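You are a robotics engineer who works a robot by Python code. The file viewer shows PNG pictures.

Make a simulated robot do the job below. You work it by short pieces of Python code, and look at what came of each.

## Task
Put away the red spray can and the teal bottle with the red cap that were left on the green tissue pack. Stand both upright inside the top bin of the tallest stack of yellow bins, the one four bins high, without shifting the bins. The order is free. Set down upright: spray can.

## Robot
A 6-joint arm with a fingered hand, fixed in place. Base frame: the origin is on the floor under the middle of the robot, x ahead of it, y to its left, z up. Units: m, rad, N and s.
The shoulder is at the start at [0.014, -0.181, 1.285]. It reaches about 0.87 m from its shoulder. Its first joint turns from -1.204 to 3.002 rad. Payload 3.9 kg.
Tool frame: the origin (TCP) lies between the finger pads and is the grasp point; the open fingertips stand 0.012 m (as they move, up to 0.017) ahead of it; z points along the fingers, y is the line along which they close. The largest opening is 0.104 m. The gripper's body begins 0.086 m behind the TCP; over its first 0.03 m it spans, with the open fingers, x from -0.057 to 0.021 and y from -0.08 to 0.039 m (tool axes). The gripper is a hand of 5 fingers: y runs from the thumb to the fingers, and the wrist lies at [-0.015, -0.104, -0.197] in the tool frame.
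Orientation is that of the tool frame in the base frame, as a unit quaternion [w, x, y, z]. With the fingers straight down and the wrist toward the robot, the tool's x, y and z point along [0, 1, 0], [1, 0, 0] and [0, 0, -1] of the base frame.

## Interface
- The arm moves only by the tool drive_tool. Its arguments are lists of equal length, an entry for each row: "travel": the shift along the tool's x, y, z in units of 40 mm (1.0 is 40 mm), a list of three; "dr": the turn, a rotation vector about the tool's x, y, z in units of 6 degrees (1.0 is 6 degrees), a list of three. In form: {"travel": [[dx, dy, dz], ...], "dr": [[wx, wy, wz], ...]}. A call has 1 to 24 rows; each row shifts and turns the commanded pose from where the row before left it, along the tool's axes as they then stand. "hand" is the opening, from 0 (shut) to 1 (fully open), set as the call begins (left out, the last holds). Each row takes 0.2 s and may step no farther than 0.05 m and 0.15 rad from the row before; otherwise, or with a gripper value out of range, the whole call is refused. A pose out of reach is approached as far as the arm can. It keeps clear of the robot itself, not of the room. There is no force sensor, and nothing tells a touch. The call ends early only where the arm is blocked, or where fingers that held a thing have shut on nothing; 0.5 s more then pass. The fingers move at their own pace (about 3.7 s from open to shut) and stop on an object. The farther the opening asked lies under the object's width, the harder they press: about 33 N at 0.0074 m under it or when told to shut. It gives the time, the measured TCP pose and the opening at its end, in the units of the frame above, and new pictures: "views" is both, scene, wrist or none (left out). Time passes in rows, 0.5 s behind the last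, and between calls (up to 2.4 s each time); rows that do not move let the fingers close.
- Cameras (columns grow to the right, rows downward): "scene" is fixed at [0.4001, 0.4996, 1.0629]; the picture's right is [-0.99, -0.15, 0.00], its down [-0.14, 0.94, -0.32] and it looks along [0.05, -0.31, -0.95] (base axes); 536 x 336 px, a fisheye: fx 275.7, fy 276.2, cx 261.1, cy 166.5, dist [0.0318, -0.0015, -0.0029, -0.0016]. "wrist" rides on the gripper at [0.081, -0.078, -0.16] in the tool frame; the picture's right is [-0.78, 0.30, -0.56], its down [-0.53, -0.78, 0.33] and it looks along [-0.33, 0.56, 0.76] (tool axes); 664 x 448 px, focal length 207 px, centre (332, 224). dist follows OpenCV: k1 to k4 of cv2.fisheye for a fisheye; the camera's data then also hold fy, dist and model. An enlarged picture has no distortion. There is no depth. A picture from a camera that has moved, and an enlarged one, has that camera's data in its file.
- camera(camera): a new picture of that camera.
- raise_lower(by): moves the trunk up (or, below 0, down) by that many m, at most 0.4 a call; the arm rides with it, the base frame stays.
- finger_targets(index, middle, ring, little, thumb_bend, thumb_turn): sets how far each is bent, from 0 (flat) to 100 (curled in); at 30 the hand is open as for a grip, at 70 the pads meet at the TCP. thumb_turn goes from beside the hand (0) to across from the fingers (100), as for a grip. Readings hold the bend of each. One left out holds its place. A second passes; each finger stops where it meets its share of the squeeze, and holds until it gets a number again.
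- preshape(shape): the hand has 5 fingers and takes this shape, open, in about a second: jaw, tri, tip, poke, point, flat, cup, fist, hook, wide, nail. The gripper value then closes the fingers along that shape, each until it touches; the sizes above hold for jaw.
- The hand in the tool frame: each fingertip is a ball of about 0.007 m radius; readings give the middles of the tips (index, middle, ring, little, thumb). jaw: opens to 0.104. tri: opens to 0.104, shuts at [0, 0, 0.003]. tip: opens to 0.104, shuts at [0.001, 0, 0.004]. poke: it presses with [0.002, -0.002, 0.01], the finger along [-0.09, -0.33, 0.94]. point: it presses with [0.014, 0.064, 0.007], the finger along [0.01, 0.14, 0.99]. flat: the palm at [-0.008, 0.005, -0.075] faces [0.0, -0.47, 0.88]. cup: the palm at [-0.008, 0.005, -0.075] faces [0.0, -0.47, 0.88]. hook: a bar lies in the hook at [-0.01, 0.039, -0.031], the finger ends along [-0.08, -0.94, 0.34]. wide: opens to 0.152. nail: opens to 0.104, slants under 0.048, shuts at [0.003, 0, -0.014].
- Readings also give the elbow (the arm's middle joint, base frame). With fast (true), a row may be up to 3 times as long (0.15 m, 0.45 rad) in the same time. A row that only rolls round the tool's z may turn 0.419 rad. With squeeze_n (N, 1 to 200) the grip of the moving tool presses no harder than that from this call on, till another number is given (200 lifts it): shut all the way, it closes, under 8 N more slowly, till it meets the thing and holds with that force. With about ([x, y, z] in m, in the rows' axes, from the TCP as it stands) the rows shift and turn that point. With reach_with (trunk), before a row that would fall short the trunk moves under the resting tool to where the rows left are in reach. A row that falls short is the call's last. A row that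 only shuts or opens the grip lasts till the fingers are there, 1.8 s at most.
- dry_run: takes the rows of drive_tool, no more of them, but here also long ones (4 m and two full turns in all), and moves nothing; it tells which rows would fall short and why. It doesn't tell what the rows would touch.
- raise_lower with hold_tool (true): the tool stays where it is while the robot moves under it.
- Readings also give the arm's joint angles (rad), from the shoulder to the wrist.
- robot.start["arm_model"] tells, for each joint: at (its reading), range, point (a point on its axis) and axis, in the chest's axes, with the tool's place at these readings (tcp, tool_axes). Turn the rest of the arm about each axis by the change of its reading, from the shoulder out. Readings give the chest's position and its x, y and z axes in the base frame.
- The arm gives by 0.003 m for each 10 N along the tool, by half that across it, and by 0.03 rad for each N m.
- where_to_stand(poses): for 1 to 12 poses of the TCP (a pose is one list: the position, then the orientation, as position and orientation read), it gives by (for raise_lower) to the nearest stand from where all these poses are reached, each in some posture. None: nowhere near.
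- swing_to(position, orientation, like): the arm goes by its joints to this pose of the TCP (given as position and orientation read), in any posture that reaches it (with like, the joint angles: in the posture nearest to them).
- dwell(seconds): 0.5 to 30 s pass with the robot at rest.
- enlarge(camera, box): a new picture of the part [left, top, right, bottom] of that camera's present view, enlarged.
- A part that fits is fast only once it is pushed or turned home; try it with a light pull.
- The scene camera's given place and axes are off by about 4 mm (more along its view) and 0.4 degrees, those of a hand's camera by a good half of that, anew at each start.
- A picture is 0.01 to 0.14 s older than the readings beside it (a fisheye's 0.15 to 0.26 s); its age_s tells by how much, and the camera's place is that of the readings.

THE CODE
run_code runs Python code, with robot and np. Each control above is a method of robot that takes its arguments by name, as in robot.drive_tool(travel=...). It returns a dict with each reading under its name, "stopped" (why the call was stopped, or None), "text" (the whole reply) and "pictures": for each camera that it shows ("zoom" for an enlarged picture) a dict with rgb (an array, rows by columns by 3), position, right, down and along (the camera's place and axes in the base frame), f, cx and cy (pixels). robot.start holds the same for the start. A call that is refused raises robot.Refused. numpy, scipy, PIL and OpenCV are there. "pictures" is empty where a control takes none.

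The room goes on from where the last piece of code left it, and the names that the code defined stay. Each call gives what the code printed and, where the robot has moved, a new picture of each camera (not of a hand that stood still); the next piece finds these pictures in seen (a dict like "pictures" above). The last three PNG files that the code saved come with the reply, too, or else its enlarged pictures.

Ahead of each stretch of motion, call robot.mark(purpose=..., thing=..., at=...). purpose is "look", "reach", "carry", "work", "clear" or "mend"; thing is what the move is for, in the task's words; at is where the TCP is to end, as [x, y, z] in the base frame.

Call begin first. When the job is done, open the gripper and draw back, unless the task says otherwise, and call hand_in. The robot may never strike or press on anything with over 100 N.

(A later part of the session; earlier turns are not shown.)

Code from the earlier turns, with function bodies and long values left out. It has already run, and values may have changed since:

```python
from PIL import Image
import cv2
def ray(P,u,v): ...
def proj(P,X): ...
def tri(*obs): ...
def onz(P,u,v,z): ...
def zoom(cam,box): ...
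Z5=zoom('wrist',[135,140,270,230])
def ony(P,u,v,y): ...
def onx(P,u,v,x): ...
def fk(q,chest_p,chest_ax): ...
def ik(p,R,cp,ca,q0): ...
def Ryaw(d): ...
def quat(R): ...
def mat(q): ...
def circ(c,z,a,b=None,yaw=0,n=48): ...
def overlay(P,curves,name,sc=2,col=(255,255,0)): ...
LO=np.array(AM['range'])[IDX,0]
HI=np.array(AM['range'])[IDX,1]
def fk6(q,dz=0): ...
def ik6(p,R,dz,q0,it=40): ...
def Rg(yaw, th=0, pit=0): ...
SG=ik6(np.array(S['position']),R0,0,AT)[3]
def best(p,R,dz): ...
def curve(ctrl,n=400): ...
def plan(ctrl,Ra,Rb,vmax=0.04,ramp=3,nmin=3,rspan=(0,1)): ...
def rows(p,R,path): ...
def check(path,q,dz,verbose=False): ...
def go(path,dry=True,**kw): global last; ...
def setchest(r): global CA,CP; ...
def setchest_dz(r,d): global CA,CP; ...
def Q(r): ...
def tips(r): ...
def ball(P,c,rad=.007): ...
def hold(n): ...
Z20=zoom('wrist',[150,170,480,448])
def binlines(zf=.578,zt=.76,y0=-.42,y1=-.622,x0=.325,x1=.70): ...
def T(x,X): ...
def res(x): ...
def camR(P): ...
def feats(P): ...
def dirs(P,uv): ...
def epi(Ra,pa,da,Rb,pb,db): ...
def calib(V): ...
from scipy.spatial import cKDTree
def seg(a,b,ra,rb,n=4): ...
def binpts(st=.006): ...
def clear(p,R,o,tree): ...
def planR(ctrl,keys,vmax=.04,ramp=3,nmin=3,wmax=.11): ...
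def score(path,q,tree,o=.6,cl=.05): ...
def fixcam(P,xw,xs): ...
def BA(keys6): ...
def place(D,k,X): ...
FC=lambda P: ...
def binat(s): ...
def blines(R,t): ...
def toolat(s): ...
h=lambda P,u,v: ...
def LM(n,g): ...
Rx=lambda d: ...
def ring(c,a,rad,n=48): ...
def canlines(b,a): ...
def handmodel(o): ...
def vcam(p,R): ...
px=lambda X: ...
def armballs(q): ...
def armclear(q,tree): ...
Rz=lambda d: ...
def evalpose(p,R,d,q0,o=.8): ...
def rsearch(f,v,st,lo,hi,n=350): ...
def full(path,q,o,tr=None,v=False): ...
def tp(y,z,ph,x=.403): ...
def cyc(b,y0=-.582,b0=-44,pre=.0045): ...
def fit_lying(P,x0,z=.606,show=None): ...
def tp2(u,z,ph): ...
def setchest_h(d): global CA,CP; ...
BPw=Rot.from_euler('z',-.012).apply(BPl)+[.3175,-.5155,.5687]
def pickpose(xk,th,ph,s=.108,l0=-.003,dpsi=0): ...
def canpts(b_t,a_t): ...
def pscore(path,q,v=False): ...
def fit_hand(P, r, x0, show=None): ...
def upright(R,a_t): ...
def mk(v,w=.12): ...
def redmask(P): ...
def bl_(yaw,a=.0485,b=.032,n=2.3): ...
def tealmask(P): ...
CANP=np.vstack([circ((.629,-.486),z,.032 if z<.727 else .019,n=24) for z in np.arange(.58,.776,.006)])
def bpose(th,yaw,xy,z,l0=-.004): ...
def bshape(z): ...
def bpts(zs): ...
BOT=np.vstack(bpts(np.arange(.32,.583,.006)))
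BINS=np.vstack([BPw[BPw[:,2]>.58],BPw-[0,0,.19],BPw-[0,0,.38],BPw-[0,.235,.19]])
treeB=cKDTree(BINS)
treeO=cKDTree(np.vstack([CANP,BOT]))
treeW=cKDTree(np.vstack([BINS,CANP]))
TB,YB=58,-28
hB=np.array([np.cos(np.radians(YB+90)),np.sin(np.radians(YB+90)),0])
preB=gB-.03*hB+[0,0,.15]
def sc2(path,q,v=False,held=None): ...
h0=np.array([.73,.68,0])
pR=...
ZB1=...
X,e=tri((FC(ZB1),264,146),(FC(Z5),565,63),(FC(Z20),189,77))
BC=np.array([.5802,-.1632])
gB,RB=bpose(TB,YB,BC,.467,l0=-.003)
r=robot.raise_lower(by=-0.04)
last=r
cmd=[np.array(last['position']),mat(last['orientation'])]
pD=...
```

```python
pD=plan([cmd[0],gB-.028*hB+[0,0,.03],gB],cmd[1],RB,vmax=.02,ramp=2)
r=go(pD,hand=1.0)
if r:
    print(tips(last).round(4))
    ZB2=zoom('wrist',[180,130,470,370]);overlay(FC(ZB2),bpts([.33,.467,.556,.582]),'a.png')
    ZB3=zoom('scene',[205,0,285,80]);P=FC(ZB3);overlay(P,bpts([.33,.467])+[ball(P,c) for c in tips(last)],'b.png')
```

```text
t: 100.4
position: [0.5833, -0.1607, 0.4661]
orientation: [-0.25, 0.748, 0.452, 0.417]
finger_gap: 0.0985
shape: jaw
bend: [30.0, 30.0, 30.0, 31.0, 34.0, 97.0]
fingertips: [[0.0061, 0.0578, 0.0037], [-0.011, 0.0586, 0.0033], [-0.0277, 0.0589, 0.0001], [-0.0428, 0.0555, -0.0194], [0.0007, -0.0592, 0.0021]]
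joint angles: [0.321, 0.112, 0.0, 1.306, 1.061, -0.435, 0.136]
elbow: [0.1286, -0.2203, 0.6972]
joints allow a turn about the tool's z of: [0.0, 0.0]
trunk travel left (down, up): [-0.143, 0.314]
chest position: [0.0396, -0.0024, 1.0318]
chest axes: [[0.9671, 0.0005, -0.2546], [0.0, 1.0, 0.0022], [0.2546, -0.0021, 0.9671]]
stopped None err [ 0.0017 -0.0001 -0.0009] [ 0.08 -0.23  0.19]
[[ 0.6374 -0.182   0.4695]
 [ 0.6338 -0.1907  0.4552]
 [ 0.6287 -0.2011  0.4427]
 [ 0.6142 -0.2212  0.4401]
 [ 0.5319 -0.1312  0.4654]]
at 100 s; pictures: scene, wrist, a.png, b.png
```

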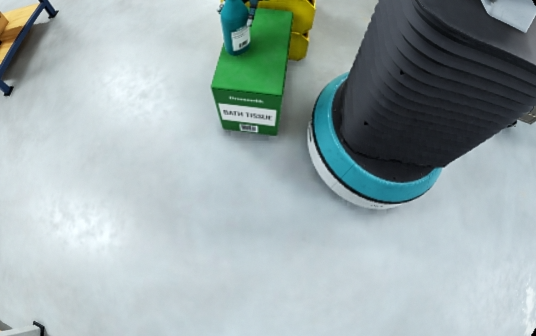

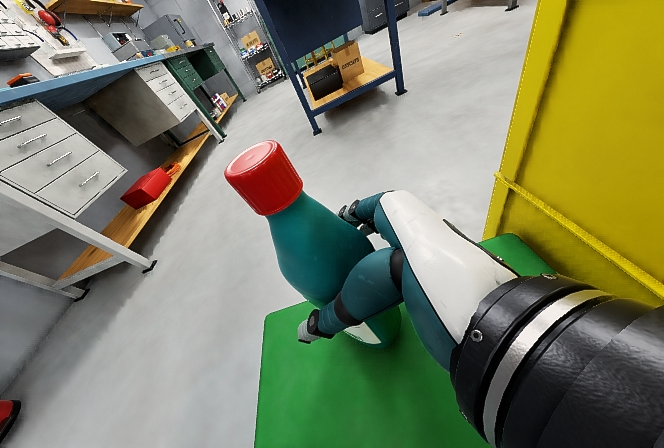

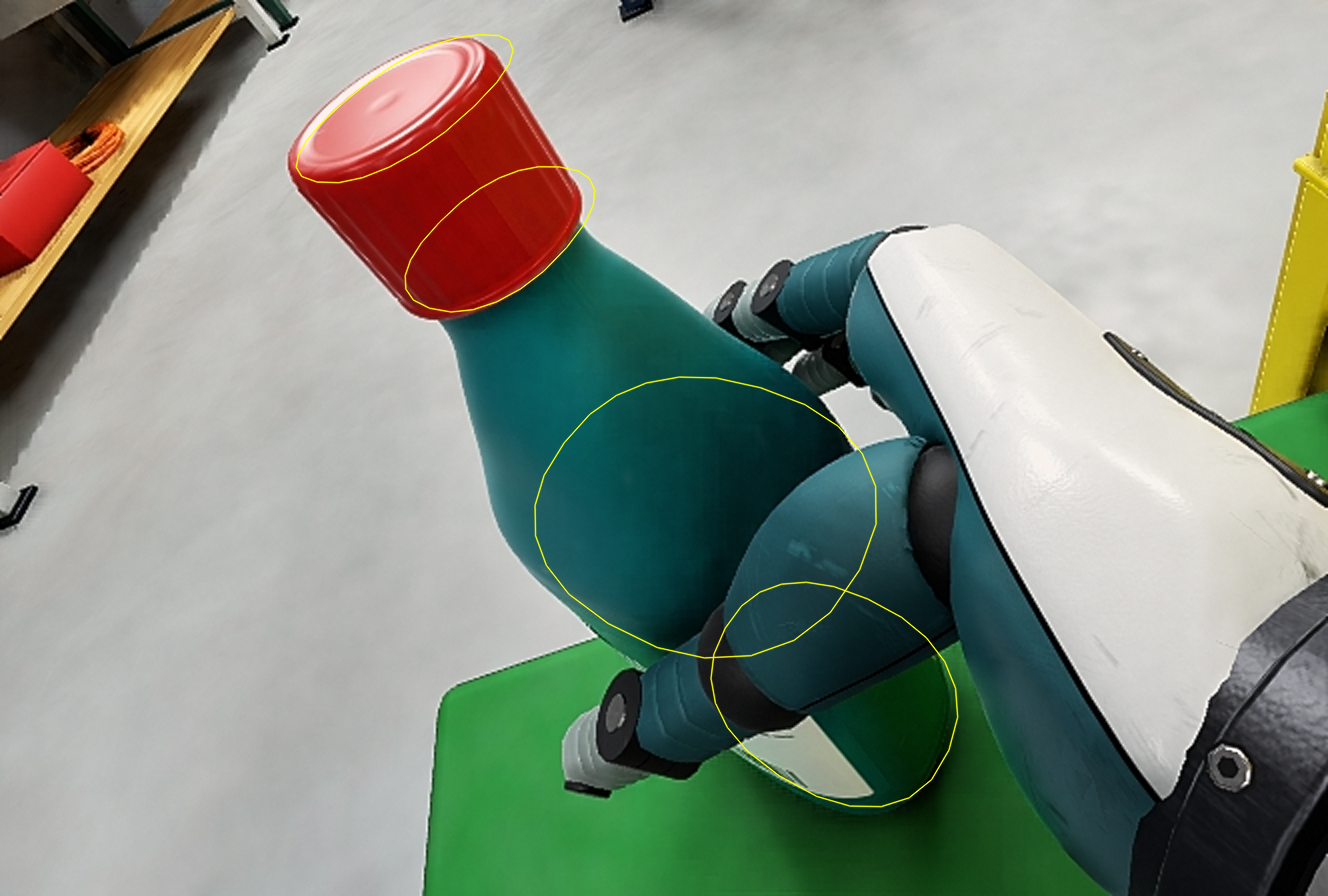

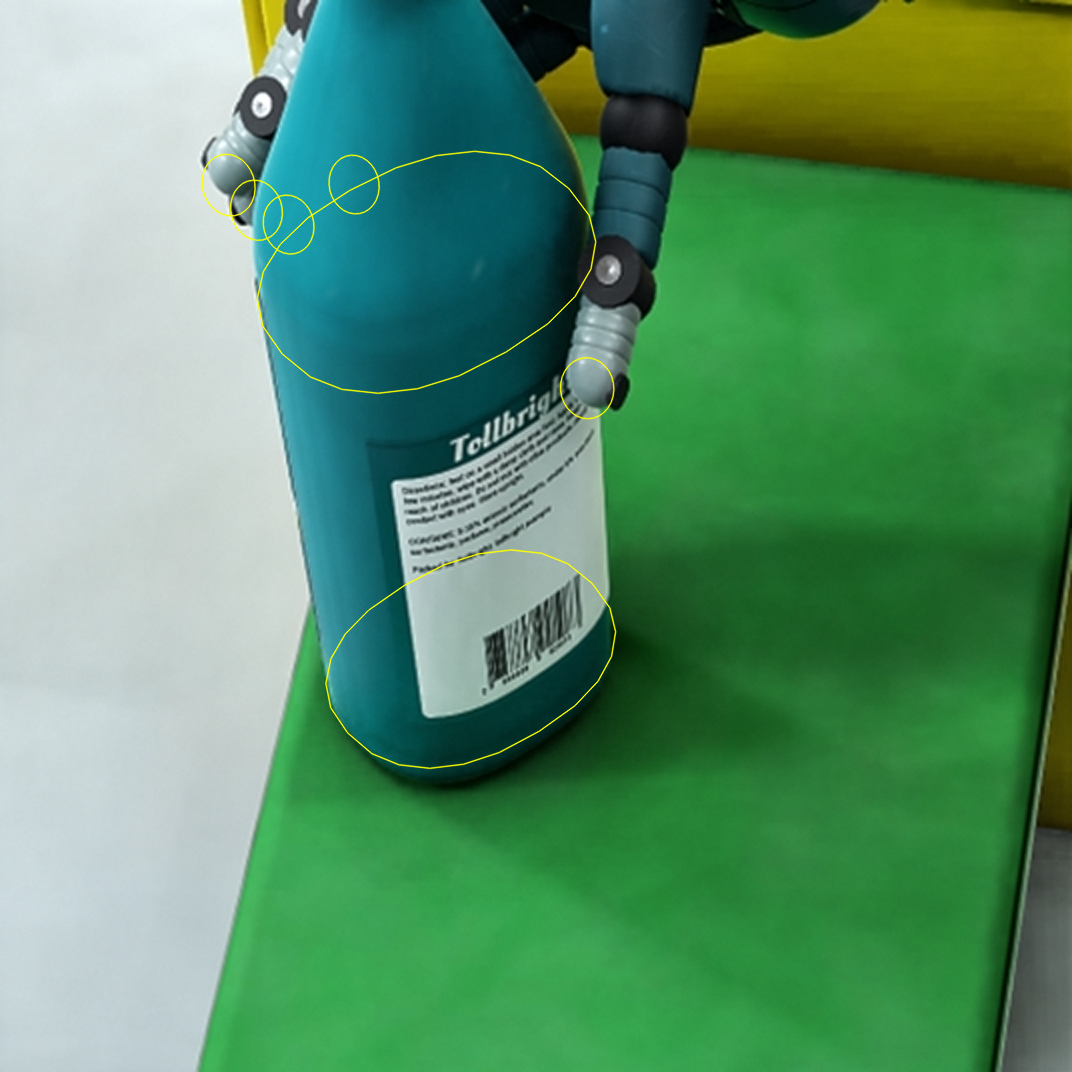

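```python
tg=cmd[0]+[-.0022,.0005,-.003]
r=go([((cmd[0]+tg)/2,RB),(tg,RB)]+[(tg,RB)]*8,dry=False,hand=0.0,squeeze_n=200);GB=last
ZB4=zoom('wrist',[180,130,470,370])
if not r['stopped']:
    robot.mark(purpose='carry',thing='teal bottle with the red cap',at=[.525,-.493,.72])
    r=go(plan([cmd[0],cmd[0]+[0,0,.012],cmd[0]+[0,-.006,.026]],RB,RB,vmax=.006,ramp=2))
    ZB5=zoom('wrist',[180,130,470,370])
    Image.fromarray(np.vstack([ZB4['rgb'],ZB5['rgb']])).resize((996,1344)).save('a.png')
```

```text
t: 102.6
position: [0.5793, -0.162, 0.4614]
orientation: [-0.248, 0.748, 0.453, 0.416]
finger_gap: 0.0565
shape: jaw
bend: [44.0, 44.0, 46.0, 49.0, 54.0, 99.0]
fingertips: [[0.0049, 0.0413, 0.0046], [-0.0111, 0.0416, 0.004], [-0.0275, 0.0381, 0.0004], [-0.0427, 0.0378, -0.0125], [0.0006, -0.0375, 0.0026]]
joint angles: [0.314, 0.113, 0.0, 1.304, 1.075, -0.429, 0.119]
elbow: [0.1275, -0.2182, 0.6962]
joints allow a turn about the tool's z of: [0.0, 0.0]
trunk travel left (down, up): [-0.143, 0.314]
chest position: [0.0395, -0.0024, 1.0318]
chest axes: [[0.9671, 0.0006, -0.2545], [0.0, 1.0, 0.0022], [0.2545, -0.0021, 0.9671]]
stopped None err [-0.0001 -0.0019 -0.0026] [-0.2  -0.28  0.21]
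t: 104.4
position: [0.5804, -0.1669, 0.4885]
orientation: [-0.25, 0.749, 0.452, 0.414]
finger_gap: 0.0557
shape: jaw
bend: [44.0, 44.0, 46.0, 49.0, 55.0, 100.0]
fingertips: [[0.0049, 0.0413, 0.0046], [-0.0119, 0.0402, 0.0036], [-0.0278, 0.0397, 0.0001], [-0.0427, 0.0378, -0.0125], [-0.0007, -0.0369, 0.0027]]
joint angles: [0.278, 0.119, 0.0, 1.422, 0.934, -0.475, 0.288]
elbow: [0.1127, -0.2237, 0.6937]
joints allow a turn about the tool's z of: [0.0, 0.0]
trunk travel left (down, up): [-0.143, 0.314]
chest position: [0.0407, -0.0037, 1.0319]
chest axes: [[0.9668, 0.0006, -0.2555], [0.0, 1.0, 0.0025], [0.2555, -0.0024, 0.9668]]
stopped None err [ 0.001  -0.0008 -0.0015] [-0.11  0.07  0.23]
at 104 s; pictures: scene, wrist, a.png
```

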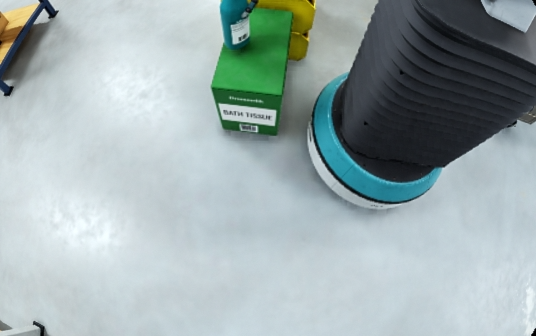

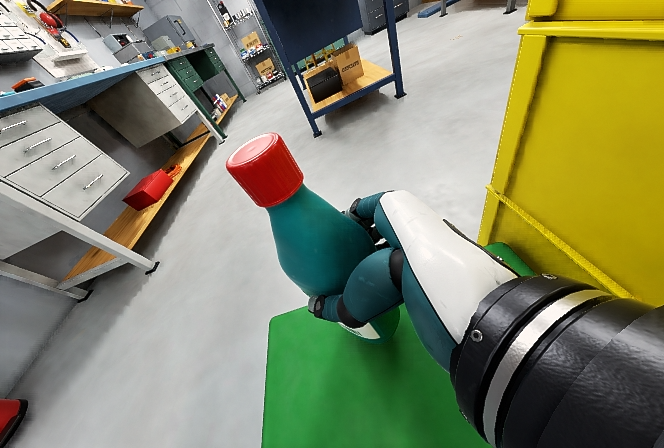

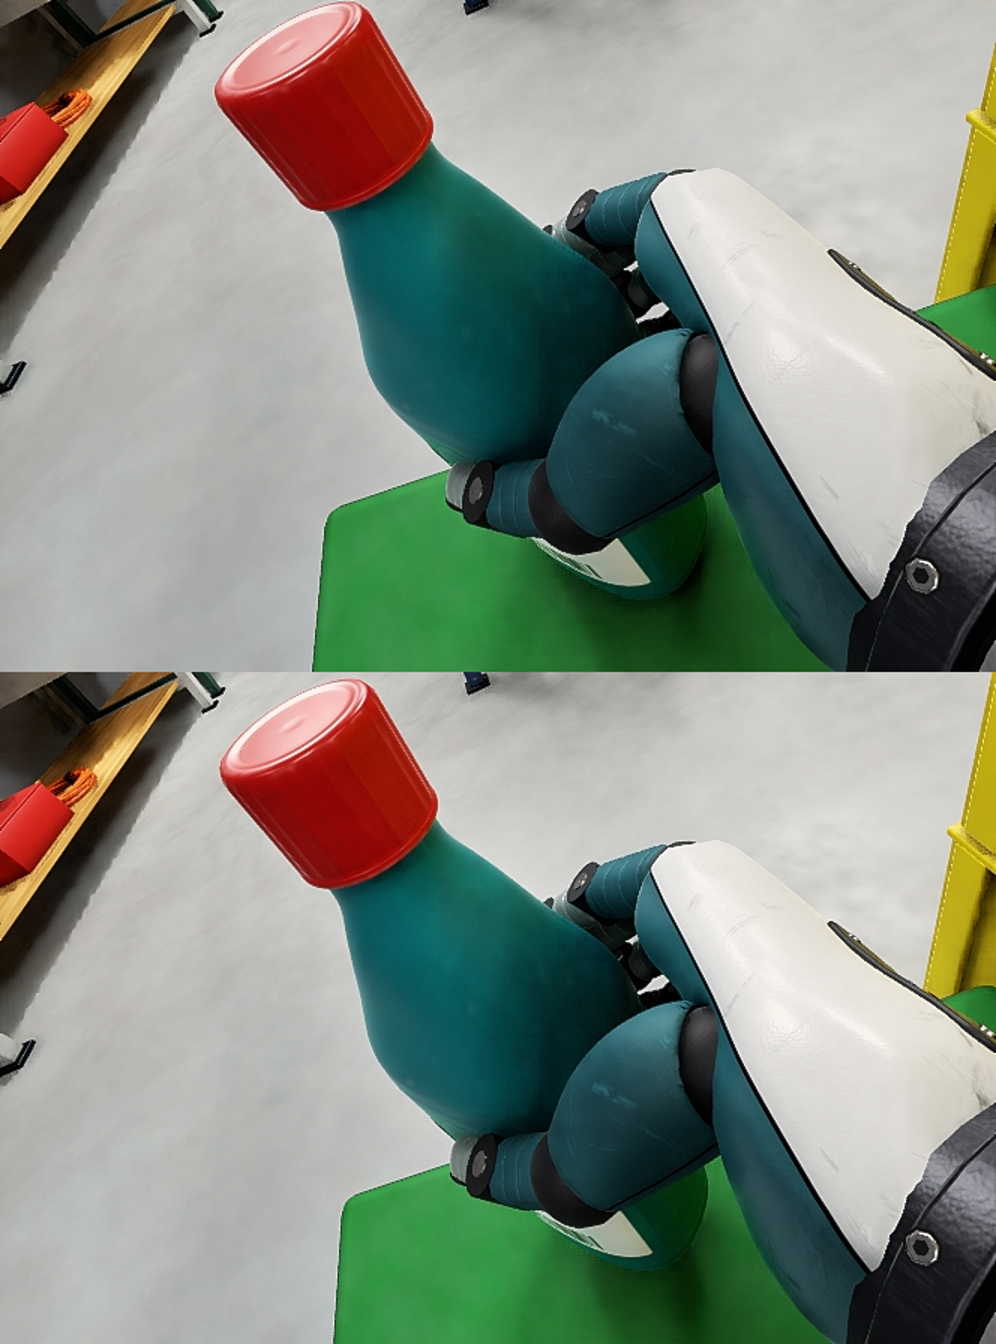

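```python
def capstat(P):
    im=P['rgb'].astype(float);m=(im[...,0]>90)&(im[...,0]-im[...,1]>18)&(np.abs(im[...,1]-im[...,2])<22);m[:,:115]=0;m[:,330:]=0;m[190:]=0
    n,lab,st,c=cv2.connectedComponentsWithStats(m.astype(np.uint8));i=1+st[1:,4].argmax();return st[i].tolist(),c[i].round(1)
print(capstat(ZB4),capstat(ZB5))
r=robot.raise_lower(by=0.225);last=r;print(r['text'])
cmd=[np.array(last['position']),mat(last['orientation'])];setchest(last)
ZB6=zoom('wrist',[180,130,470,370]);print(capstat(ZB6))
HB=(np.vstack(bpts([.318,.36,.40,.44,.485,.582]))-np.array(GB['position']))@mat(GB['orientation'])
ov,Ro=bpose(TB,-44,[.527,-.493],.937,l0=-.002)
def mk(v,vm=.04):return planR([cmd[0],v[:3],v[3:6],ov],[cmd[1],Rg(v[6]*300,TB),Rg(v[7]*300,TB),Ro],vmax=vm,wmax=.08,ramp=3)
v0=np.r_[.58,-.21,.88,.56,-.33,.95,np.array([-33,-42])/300]
vv,b=rsearch(lambda v:sc2(mk(v),Q(last),held=HB),v0,.006,v0-.06,v0+.06,n=80)
pC=mk(vv,.026);print(vv.round(3),len(pC));sc2(pC,Q(last),True,held=HB)[:5]
```

```text
([142, 0, 148, 141, 13532], array([218.1,  70.7])) ([145, 4, 148, 141, 13434], array([221.6,  75.1]))
t: 107.6
position: [0.5799, -0.1666, 0.7116]
orientation: [-0.248, 0.751, 0.45, 0.415]
finger_gap: 0.0557
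shape: jaw
bend: [44.0, 44.0, 46.0, 49.0, 55.0, 100.0]
fingertips: [[0.0062, 0.0413, 0.0042], [-0.0107, 0.0415, 0.004], [-0.0277, 0.0378, 0.0004], [-0.0427, 0.0378, -0.0125], [0.0, -0.0374, 0.0034]]
joint angles: [0.284, 0.112, 0.0, 1.075, 1.122, -0.433, 0.059]
elbow: [0.1291, -0.219, 0.9543]
trunk travel left (down, up): [-0.368, 0.089]
chest position: [-0.0209, -0.0038, 1.2659]
chest axes: [[0.9997, 0.0001, -0.0238], [0.0, 1.0, 0.0026], [0.0238, -0.0026, 0.9997]]
([144, 2, 148, 143, 12900], array([221.5,  76.6]))
[ 0.584 -0.203  0.879  0.563 -0.309  0.942 -0.079 -0.127] 22
[ 0.58  -0.168  0.716] [ 0.28  0.12  1.09  1.12 -0.44  0.07] 0.039 [0.137, 0.1, 0.092] 0.196 [ 0.13 -0.22  0.96]
[ 0.58  -0.17   0.727] [ 0.26  0.12  1.15  1.06 -0.46  0.14] 0.043 [0.134, 0.101, 0.091] 0.194 [ 0.13 -0.22  0.95]
[ 0.581 -0.174  0.745] [ 0.24  0.13  1.22  0.99 -0.5   0.23] 0.048 [0.13, 0.104, 0.093] 0.19 [ 0.12 -0.22  0.95]
[ 0.581 -0.181  0.769] [ 0.22  0.15  1.32  0.91 -0.55  0.34] 0.055 [0.124, 0.112, 0.1] 0.183 [ 0.11 -0.23  0.95]
[ 0.581 -0.188  0.793] [ 0.2   0.17  1.4   0.86 -0.6   0.43] 0.062 [0.121, 0.119, 0.111] 0.176 [ 0.11 -0.24  0.95]
[ 0.581 -0.196  0.816] [ 0.19  0.19  1.48  0.82 -0.64  0.51] 0.068 [0.121, 0.119, 0.126] 0.168 [ 0.1  -0.24  0.95]
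[ 0.58  -0.205  0.84 ] [ 0.18  0.23  1.55  0.8  -0.69  0.58] 0.072 [0.125, 0.124, 0.142] 0.159 [ 0.1  -0.25  0.95]
[ 0.579 -0.215  0.862] [ 0.17  0.26  1.61  0.77 -0.72  0.65] 0.077 [0.129, 0.131, 0.159] 0.149 [ 0.1  -0.27  0.95]
[ 0.578 -0.228  0.883] [ 0.17  0.3   1.67  0.76 -0.75  0.73] 0.08 [0.134, 0.139, 0.177] 0.136 [ 0.09 -0.28  0.96]
[ 0.575 -0.244  0.902] [ 0.15  0.35  1.72  0.73 -0.76  0.81] 0.082 [0.14, 0.147, 0.193] 0.12 [ 0.09 -0.29  0.96]
[ 0.572 -0.265  0.915] [ 0.13  0.4   1.76  0.7  -0.74  0.91] 0.082 [0.141, 0.152, 0.206] 0.101 [ 0.08 -0.31  0.97]
[ 0.567 -0.288  0.923] [ 0.11  0.47  1.78  0.69 -0.72  0.99] 0.08 [0.14, 0.154, 0.213] 0.08 [ 0.07 -0.33  0.97]
[ 0.562 -0.312  0.929] [ 0.08  0.53  1.78  0.71 -0.68  1.04] 0.077 [0.137, 0.157, 0.218] 0.059 [ 0.07 -0.35  0.98]
[ 0.558 -0.336  0.932] [ 0.05  0.61  1.77  0.73 -0.64  1.09] 0.072 [0.136, 0.16, 0.223] 0.041 [ 0.06 -0.37  1.  ]
[ 0.553 -0.36   0.935] [ 0.03  0.68  1.76  0.77 -0.59  1.13] 0.067 [0.138, 0.165, 0.227] 0.031 [ 0.05 -0.39  1.01]
[ 0.549 -0.385  0.936] [ 0.    0.75  1.74  0.81 -0.54  1.15] 0.06 [0.143, 0.172, 0.231] 0.032 [ 0.04 -0.41  1.02]
[ 0.544 -0.409  0.937] [-0.02  0.81  1.71  0.87 -0.49  1.15] 0.054 [0.15, 0.18, 0.234] 0.033 [ 0.04 -0.42  1.04]
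[ 0.539 -0.433  0.938] [-0.04  0.87  1.68  0.94 -0.44  1.14] 0.047 [0.158, 0.191, 0.236] 0.033 [ 0.04 -0.43  1.05]
[ 0.535 -0.458  0.938] [-0.06  0.93  1.64  1.03 -0.39  1.1 ] 0.041 [0.167, 0.181, 0.24] 0.034 [ 0.03 -0.45  1.07]
[ 0.531 -0.476  0.937] [-0.07  0.97  1.6   1.11 -0.37  1.05] 0.037 [0.16, 0.175, 0.238] 0.038 [ 0.03 -0.45  1.08]
[ 0.529 -0.487  0.937] [-0.07  0.99  1.58  1.18 -0.35  1.01] 0.035 [0.155, 0.171, 0.235] 0.041 [ 0.03 -0.46  1.08]
[ 0.528 -0.492  0.937] [-0.07  1.    1.57  1.2  -0.35  0.99] 0.034 [0.154, 0.17, 0.234] 0.042 [ 0.03 -0.46  1.09]
at 108 s; pictures: scene, wrist, 249_zoom.png
```

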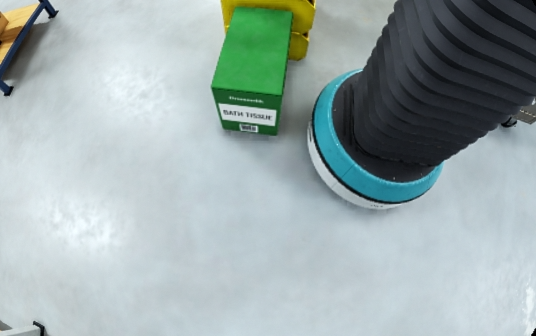

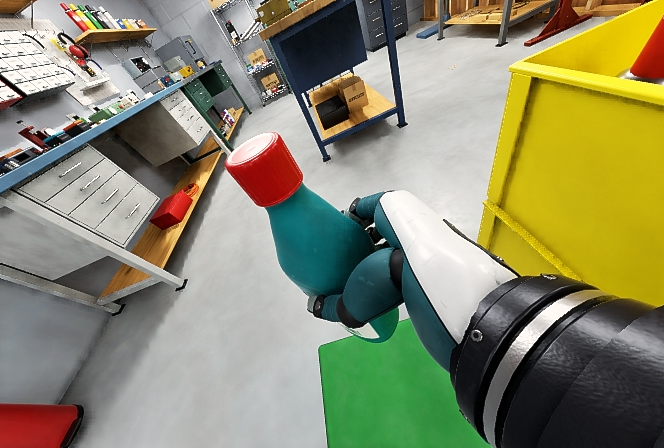

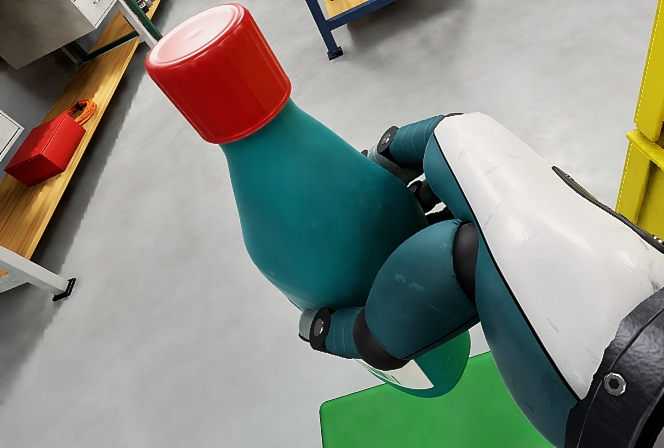

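```python
mid=np.array([.565,-.295,.935]);Rmid=Rg(-34,TB)
pC1=plan([cmd[0],[.58,-.20,.90],mid],cmd[1],Rmid,vmax=.02,ramp=3);pC2=plan([mid,[.55,-.38,.945],ov],Rmid,Ro,vmax=.018,ramp=3)
print(len(pC1),len(pC2),sc2(pC1+pC2,Q(last),held=HB)[:5])
r=go(pC1)
ZB7=zoom('wrist',[180,130,470,370]);cs=capstat(ZB7);print(cs)
if r and not r['stopped'] and abs(cs[0][1]+cs[0][3]-145)<6 and abs(cs[0][0]+cs[0][2]-292)<6:
    r=go(pC2)
    ZB8=zoom('wrist',[180,130,470,370]);print(capstat(ZB8))
```

```text
17 15 (np.float64(0.049695853169180876), 0.092, np.float64(0.035), np.float64(0.03362723888328944), np.float64(0.11586245973979897))
t: 112.1
position: [0.5631, -0.2943, 0.9361]
orientation: [-0.228, 0.772, 0.413, 0.426]
finger_gap: 0.0556
shape: jaw
bend: [43.0, 44.0, 46.0, 49.0, 55.0, 100.0]
fingertips: [[0.0052, 0.0408, 0.0039], [-0.0109, 0.0412, 0.0045], [-0.0277, 0.0378, 0.0004], [-0.0427, 0.0378, -0.0125], [0.0, -0.0374, 0.0034]]
joint angles: [0.11, 0.497, 0.0, 1.812, 0.695, -0.749, 1.019]
elbow: [0.0702, -0.3366, 0.9793]
joints allow a turn about the tool's z of: [1.92, -0.349]
trunk travel left (down, up): [-0.368, 0.089]
chest position: [-0.0225, -0.0047, 1.2656]
chest axes: [[0.9997, 0.0001, -0.0234], [0.0, 1.0, 0.0036], [0.0234, -0.0036, 0.9997]]
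stopped None err [-0.0019  0.0007  0.0011] [-0.17  0.13  0.3 ]
([146, 2, 148, 141, 13177], array([223.7,  73.1]))
t: 116.0
position: [0.5297, -0.4934, 0.9393]
orientation: [-0.188, 0.805, 0.342, 0.446]
finger_gap: 0.0558
shape: jaw
bend: [43.0, 44.0, 46.0, 49.0, 55.0, 100.0]
fingertips: [[0.0052, 0.0408, 0.0039], [-0.0109, 0.0412, 0.0045], [-0.0277, 0.0378, 0.0004], [-0.0427, 0.0378, -0.0125], [0.0, -0.0374, 0.0034]]
joint angles: [-0.066, 0.997, 0.0, 1.588, 1.143, -0.361, 1.04]
elbow: [0.0297, -0.4624, 1.0872]
joints allow a turn about the tool's z of: [2.094, 0.0]
trunk travel left (down, up): [-0.368, 0.089]
chest position: [-0.0226, -0.0067, 1.266]
chest axes: [[0.9997, 0.0001, -0.023], [0.0, 1.0, 0.005], [0.023, -0.005, 0.9997]]
stopped None err [ 0.0013 -0.0018  0.0023] [-0.15 -0.04 -0.04]
([146, 3, 148, 141, 13543], array([221. ,  72.9]))
at 116 s; pictures: scene, wrist, 253_zoom.png, 256_zoom.png
```

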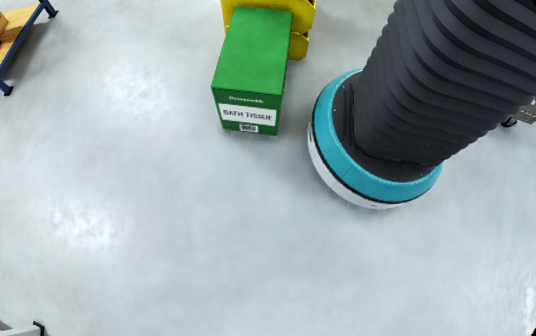

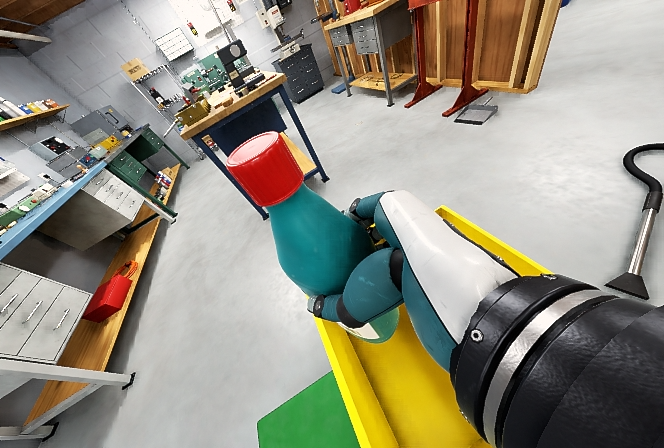

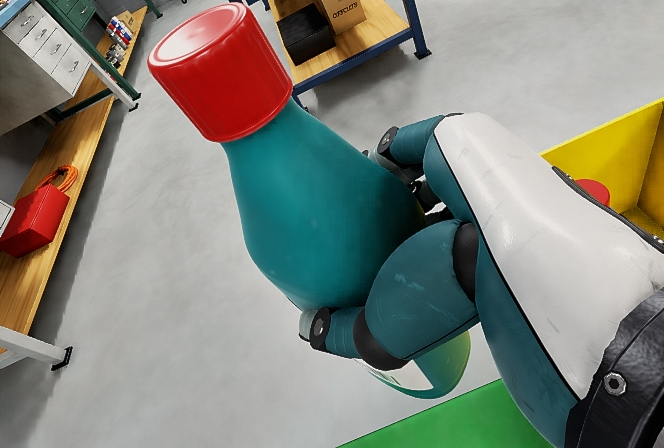

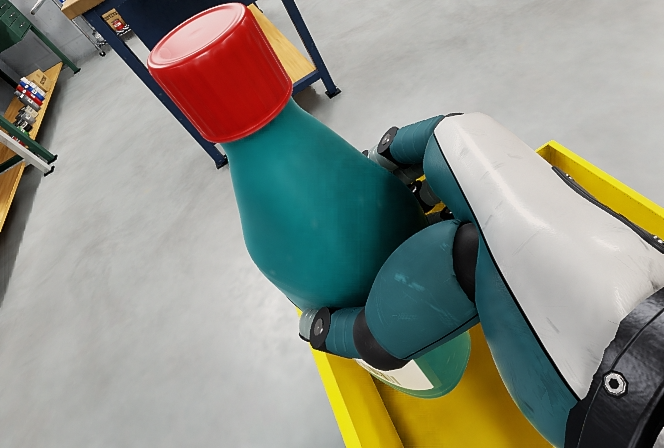

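```python
RIM=[np.array([[x,-.5155+sg*.105-.012*(x-.3175),.7583] for x in np.linspace(.48,.695,8)]) for sg in(1,-1)];RIM.append(np.array([RIM[0][-1],RIM[1][-1]]))
overlay(FC(ZB7),canlines([.629,-.486,.574],[0,0,1])+RIM,'a.png',sc=1.5,col=(0,0,255));overlay(FC(seen['wrist']),canlines([.629,-.486,.574],[0,0,1])+RIM,'b.png',col=(0,0,255))
setchest(last)
Rp=Rg(-42,TB);pl=np.array([.522,-.489,.718])
pE=plan([cmd[0],pl+[0,0,.105]],cmd[1],Rp,vmax=.018);s_=sc2(pE,Q(last),True,held=HB);q=s_[5]
for d,z in((-.06,.783),(-.10,.743),(-.10,.718)):
    setchest_h(d);q=sc2([(np.r_[pl[:2],z],Rp)],q,True,held=HB)[5]
setchest(last)
```

```text
[ 0.528 -0.491  0.934] [-0.06  0.99  1.57  1.19 -0.36  0.99] 0.035 [0.151, 0.167, 0.231] 0.041 [ 0.03 -0.46  1.08]
[ 0.528 -0.491  0.926] [-0.06  0.97  1.55  1.22 -0.36  0.94] 0.034 [0.144, 0.16, 0.223] 0.038 [ 0.03 -0.46  1.08]
[ 0.527 -0.491  0.914] [-0.04  0.95  1.52  1.26 -0.36  0.86] 0.034 [0.132, 0.148, 0.21] 0.035 [ 0.04 -0.45  1.07]
[ 0.526 -0.491  0.897] [-0.02  0.91  1.48  1.33 -0.37  0.75] 0.034 [0.116, 0.132, 0.193] 0.033 [ 0.04 -0.44  1.06]
[ 0.525 -0.49   0.88 ] [ 0.    0.88  1.43  1.4  -0.38  0.64] 0.033 [0.101, 0.116, 0.176] 0.03 [ 0.04 -0.44  1.05]
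[ 0.524 -0.49   0.863] [ 0.03  0.85  1.37  1.48 -0.39  0.52] 0.033 [0.087, 0.1, 0.159] 0.028 [ 0.05 -0.43  1.05]
[ 0.523 -0.49   0.846] [ 0.05  0.83  1.31  1.57 -0.41  0.4 ] 0.033 [0.073, 0.085, 0.142] 0.029 [ 0.06 -0.43  1.04]
[ 0.523 -0.489  0.834] [ 0.08  0.81  1.26  1.63 -0.42  0.3 ] 0.033 [0.063, 0.074, 0.131] 0.029 [ 0.06 -0.42  1.04]
[ 0.522 -0.489  0.826] [ 0.09  0.8   1.23  1.67 -0.43  0.24] 0.033 [0.057, 0.067, 0.123] 0.03 [ 0.06 -0.42  1.04]
[ 0.522 -0.489  0.823] [ 0.1   0.79  1.21  1.68 -0.43  0.22] 0.033 [0.054, 0.065, 0.121] 0.03 [ 0.07 -0.42  1.04]
[ 0.522 -0.489  0.783] [ 0.09  0.81  1.24  1.7  -0.42  0.22] 0.033 [0.032, 0.037, 0.086] 0.03 [ 0.06 -0.42  1.  ]
[ 0.522 -0.489  0.743] [ 0.08  0.83  1.28  1.72 -0.4   0.24] 0.031 [0.026, 0.031, 0.056] 0.03 [ 0.06 -0.43  0.96]
[ 0.522 -0.489  0.718] [ 0.14  0.79  1.16  1.83 -0.44  0.06] 0.033 [0.026, 0.031, 0.041] 0.03 [ 0.08 -0.42  0.95]
at 116 s; pictures: a.png, b.png
```

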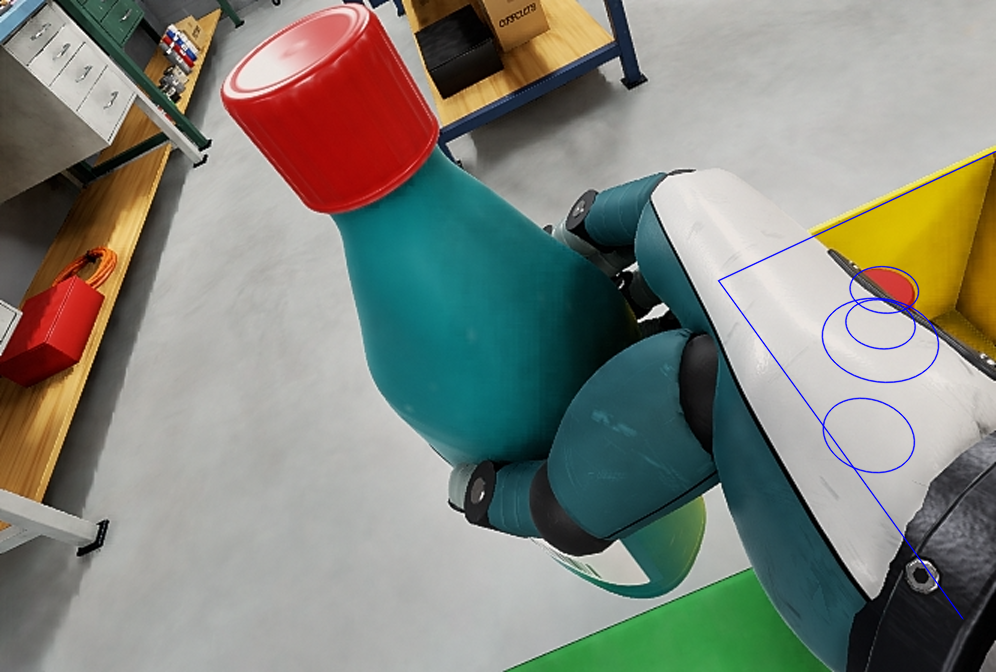

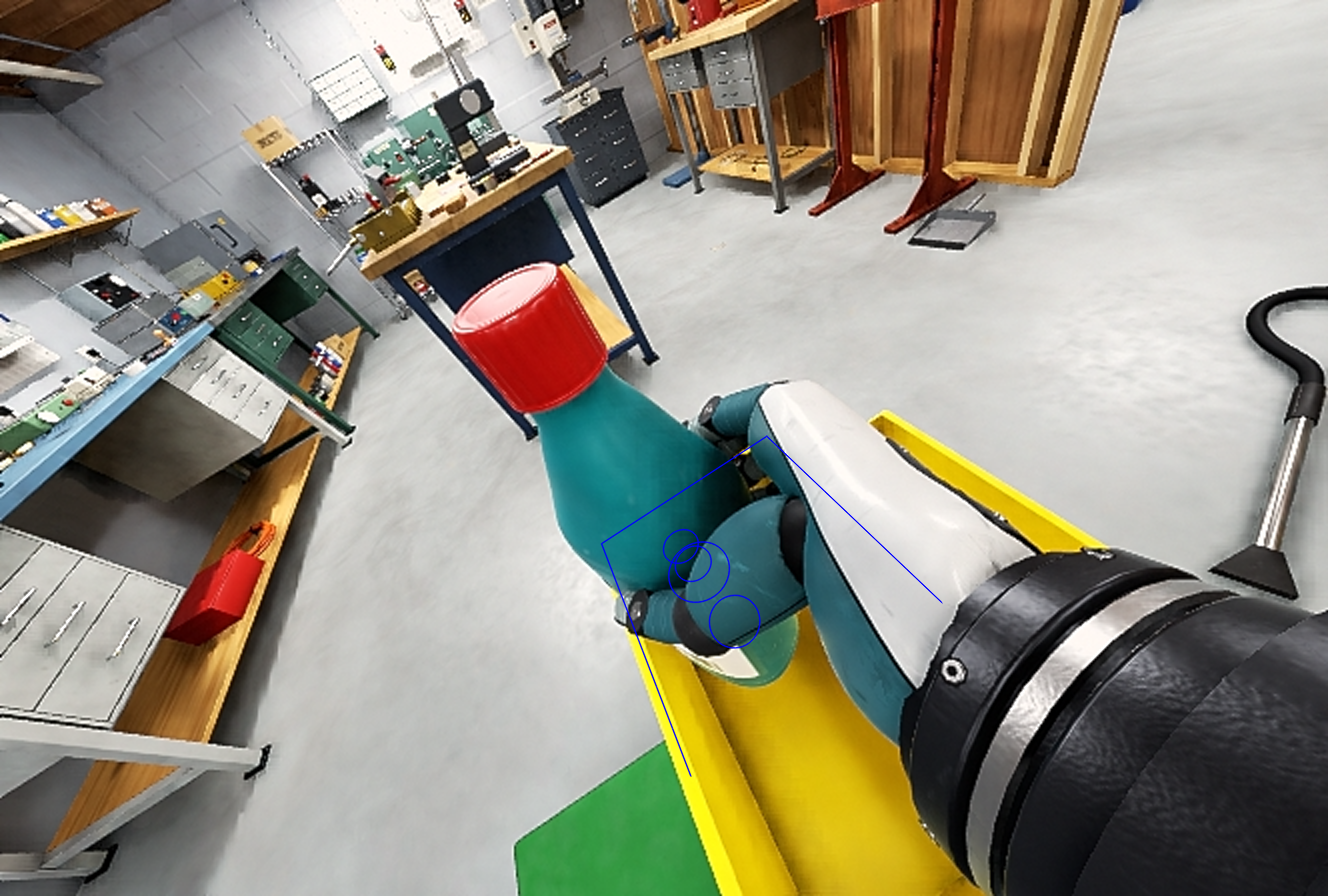

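```python
robot.mark(purpose='carry',thing='teal bottle with the red cap',at=pl.tolist())
r=go(pE)
if r and not r['stopped']:
    r=robot.raise_lower(by=-0.08);last=r;print(r['text'])
    cmd=[np.array(last['position']),mat(last['orientation'])];setchest(last)
    ZB9=zoom('wrist',[180,130,470,370]);print(capstat(ZB9))
```

```text
t: 118.5
position: [0.5234, -0.4897, 0.8242]
orientation: [-0.199, 0.798, 0.355, 0.444]
finger_gap: 0.0558
shape: jaw
bend: [43.0, 44.0, 46.0, 49.0, 55.0, 100.0]
fingertips: [[0.0052, 0.0408, 0.0039], [-0.0109, 0.0412, 0.0045], [-0.0277, 0.0378, 0.0004], [-0.0427, 0.0378, -0.0125], [0.0, -0.0374, 0.0034]]
joint angles: [0.087, 0.792, 0.0, 1.241, 1.646, -0.424, 0.265]
elbow: [0.0637, -0.4195, 1.0366]
joints allow a turn about the tool's z of: [0.0, 0.0]
trunk travel left (down, up): [-0.368, 0.089]
chest position: [-0.0225, -0.0065, 1.266]
chest axes: [[0.9997, 0.0001, -0.0231], [0.0, 1.0, 0.0049], [0.0231, -0.0049, 0.9997]]
stopped None err [ 0.0014 -0.0007  0.0012] [ 0.27 -0.06  0.04]
t: 120.1
position: [0.5205, -0.4885, 0.745]
orientation: [-0.198, 0.798, 0.356, 0.445]
finger_gap: 0.0558
shape: jaw
bend: [43.0, 44.0, 46.0, 49.0, 55.0, 100.0]
fingertips: [[0.0052, 0.0408, 0.0039], [-0.0109, 0.0412, 0.0045], [-0.0277, 0.0378, 0.0004], [-0.0427, 0.0378, -0.0125], [0.0, -0.0374, 0.0034]]
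joint angles: [0.061, 0.838, 0.0, 1.314, 1.672, -0.38, 0.3]
elbow: [0.0563, -0.4259, 0.9578]
trunk travel left (down, up): [-0.288, 0.169]
chest position: [-0.0084, -0.0052, 1.1838]
chest axes: [[0.997, 0.0004, -0.0773], [0.0, 1.0, 0.0047], [0.0773, -0.0047, 0.997]]
([146, 2, 146, 142, 13515], array([220.8,  72.8]))
at 120 s; pictures: scene, wrist, 261_zoom.png
```

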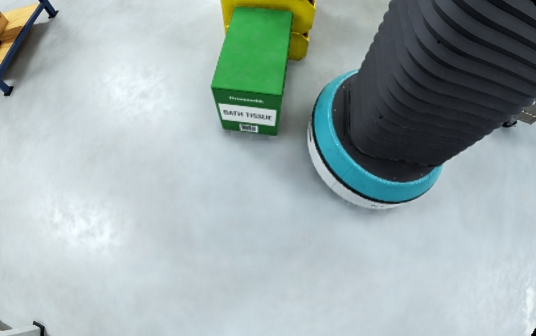

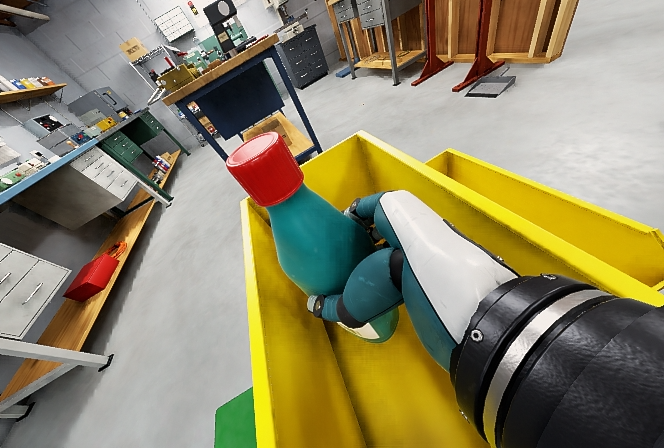

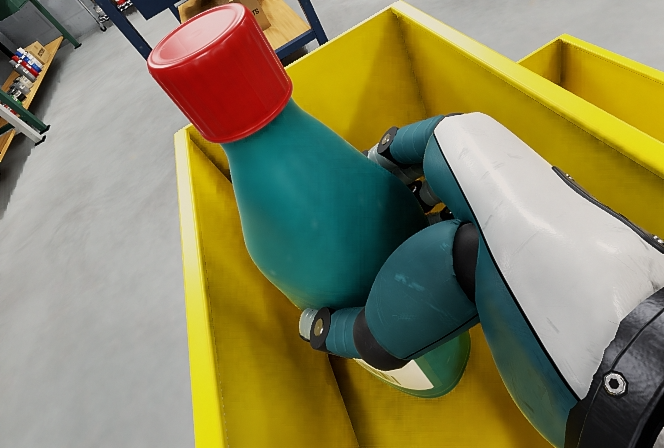

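```python
r=go([(cmd[0]-[0,0,dz],cmd[1]) for dz in(.002,.007,.013,.018,.021,.023,.0248,.0262,.0274)])
ZB10=zoom('wrist',[180,130,470,370]);print(capstat(ZB10))
Image.fromarray(np.vstack([ZB9['rgb'],ZB10['rgb']])).resize((996,1344)).save('a.png')
```

```text
t: 122.2
position: [0.5231, -0.4895, 0.7189]
orientation: [-0.199, 0.798, 0.355, 0.444]
finger_gap: 0.0558
shape: jaw
bend: [43.0, 44.0, 46.0, 49.0, 55.0, 100.0]
fingertips: [[0.0052, 0.0408, 0.0039], [-0.0109, 0.0412, 0.0045], [-0.0277, 0.0378, 0.0004], [-0.0427, 0.0378, -0.0125], [0.0, -0.0374, 0.0034]]
joint angles: [0.126, 0.787, 0.0, 1.185, 1.794, -0.422, 0.099]
elbow: [0.0722, -0.4156, 0.9488]
joints allow a turn about the tool's z of: [0.0, 0.0]
trunk travel left (down, up): [-0.288, 0.169]
chest position: [-0.0081, -0.0053, 1.1839]
chest axes: [[0.997, 0.0004, -0.0776], [0.0, 1.0, 0.0048], [0.0776, -0.0048, 0.997]]
stopped None err [ 0.0026 -0.001   0.0013] [ 0.1   0.15 -0.02]
([146, 2, 145, 142, 13238], array([220.2,  72.9]))
at 122 s; pictures: scene, wrist, a.png
```

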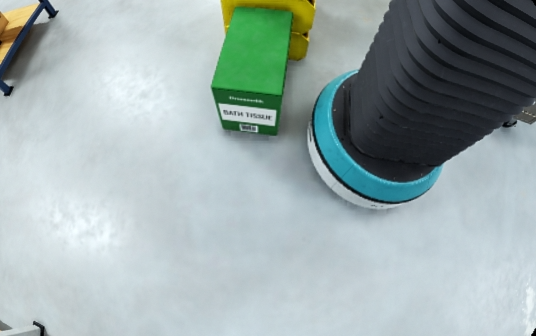

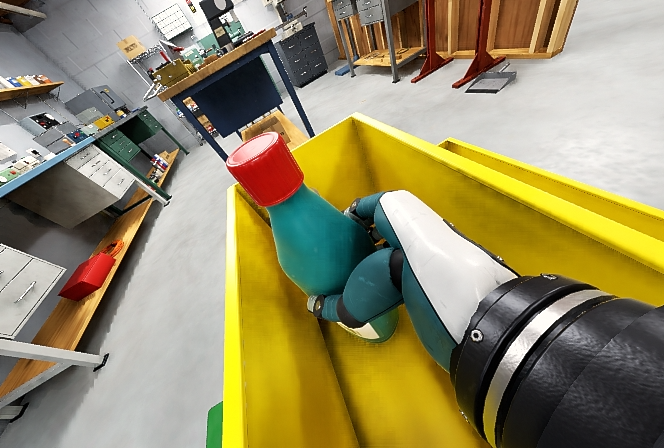

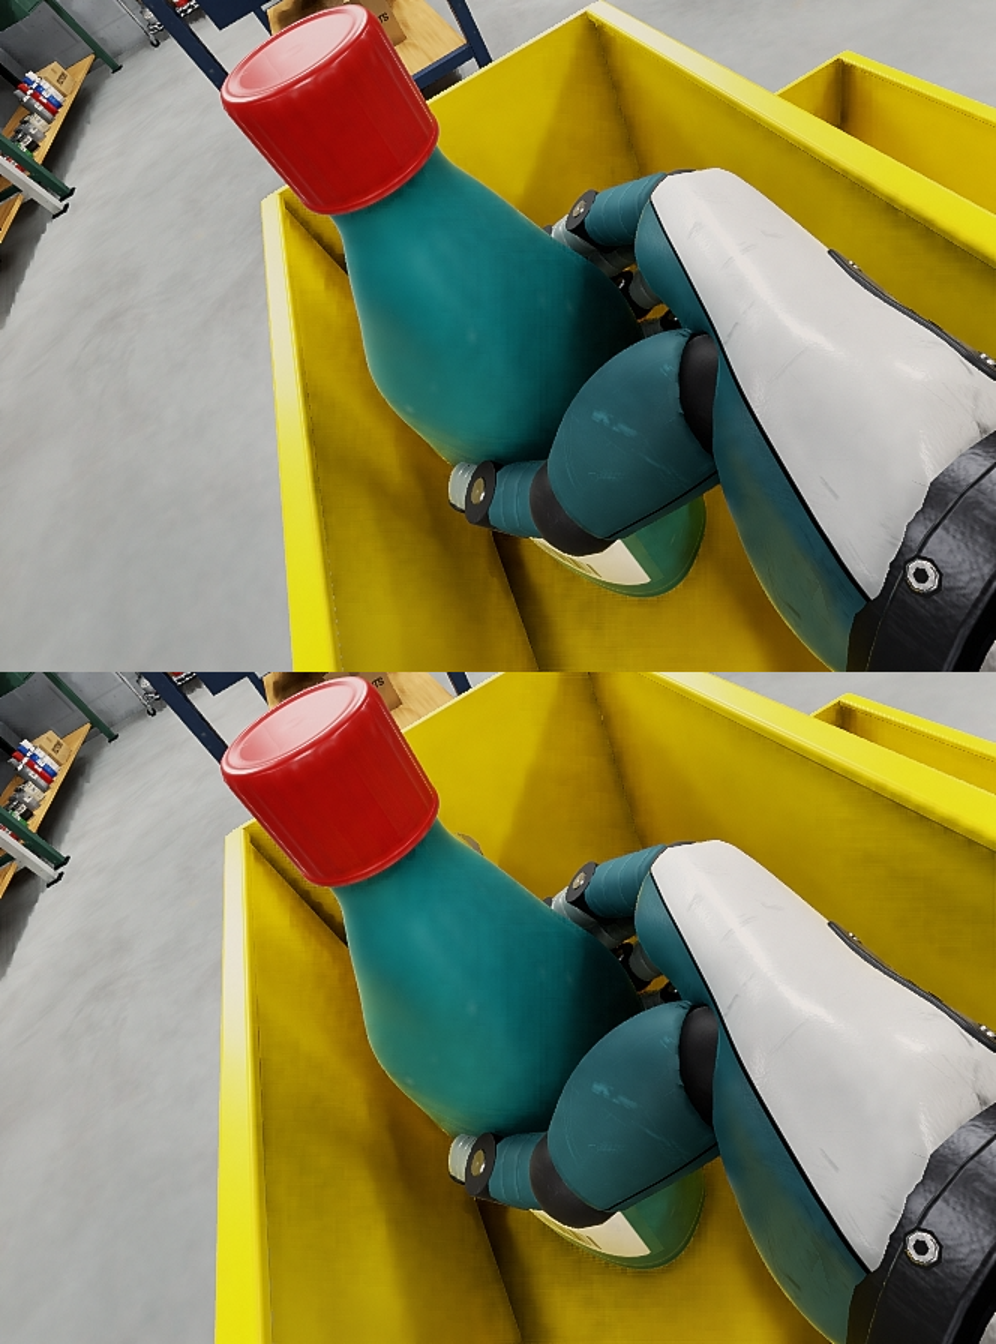

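```python
r=go([(cmd[0]-[0,0,dz],cmd[1]) for dz in(.001,.002,.0027)])
ZB11=zoom('wrist',[180,130,470,370]);print(capstat(ZB11))
Image.fromarray(np.vstack([ZB10['rgb'],ZB11['rgb']])).resize((996,1344)).save('a.png')
```

```text
t: 123.1
position: [0.5213, -0.4887, 0.7173]
orientation: [-0.197, 0.798, 0.356, 0.445]
finger_gap: 0.0558
shape: jaw
bend: [43.0, 44.0, 46.0, 49.0, 55.0, 100.0]
fingertips: [[0.0059, 0.0413, 0.005], [-0.0116, 0.0409, 0.0042], [-0.0277, 0.0378, 0.0004], [-0.0427, 0.0378, -0.0125], [0.0, -0.0374, 0.0034]]
joint angles: [0.129, 0.784, 0.0, 1.175, 1.812, -0.424, 0.077]
elbow: [0.0722, -0.4132, 0.9498]
joints allow a turn about the tool's z of: [0.0, 0.0]
trunk travel left (down, up): [-0.288, 0.169]
chest position: [-0.0087, -0.0047, 1.184]
chest axes: [[0.997, 0.0004, -0.077], [-0.0001, 1.0, 0.0043], [0.077, -0.0043, 0.997]]
stopped None err [ 0.0008 -0.0002  0.0024] [-0.09 -0.04 -0.05]
([144, 1, 145, 142, 13207], array([218. ,  71.9]))
at 123 s; pictures: scene, wrist, a.png
```

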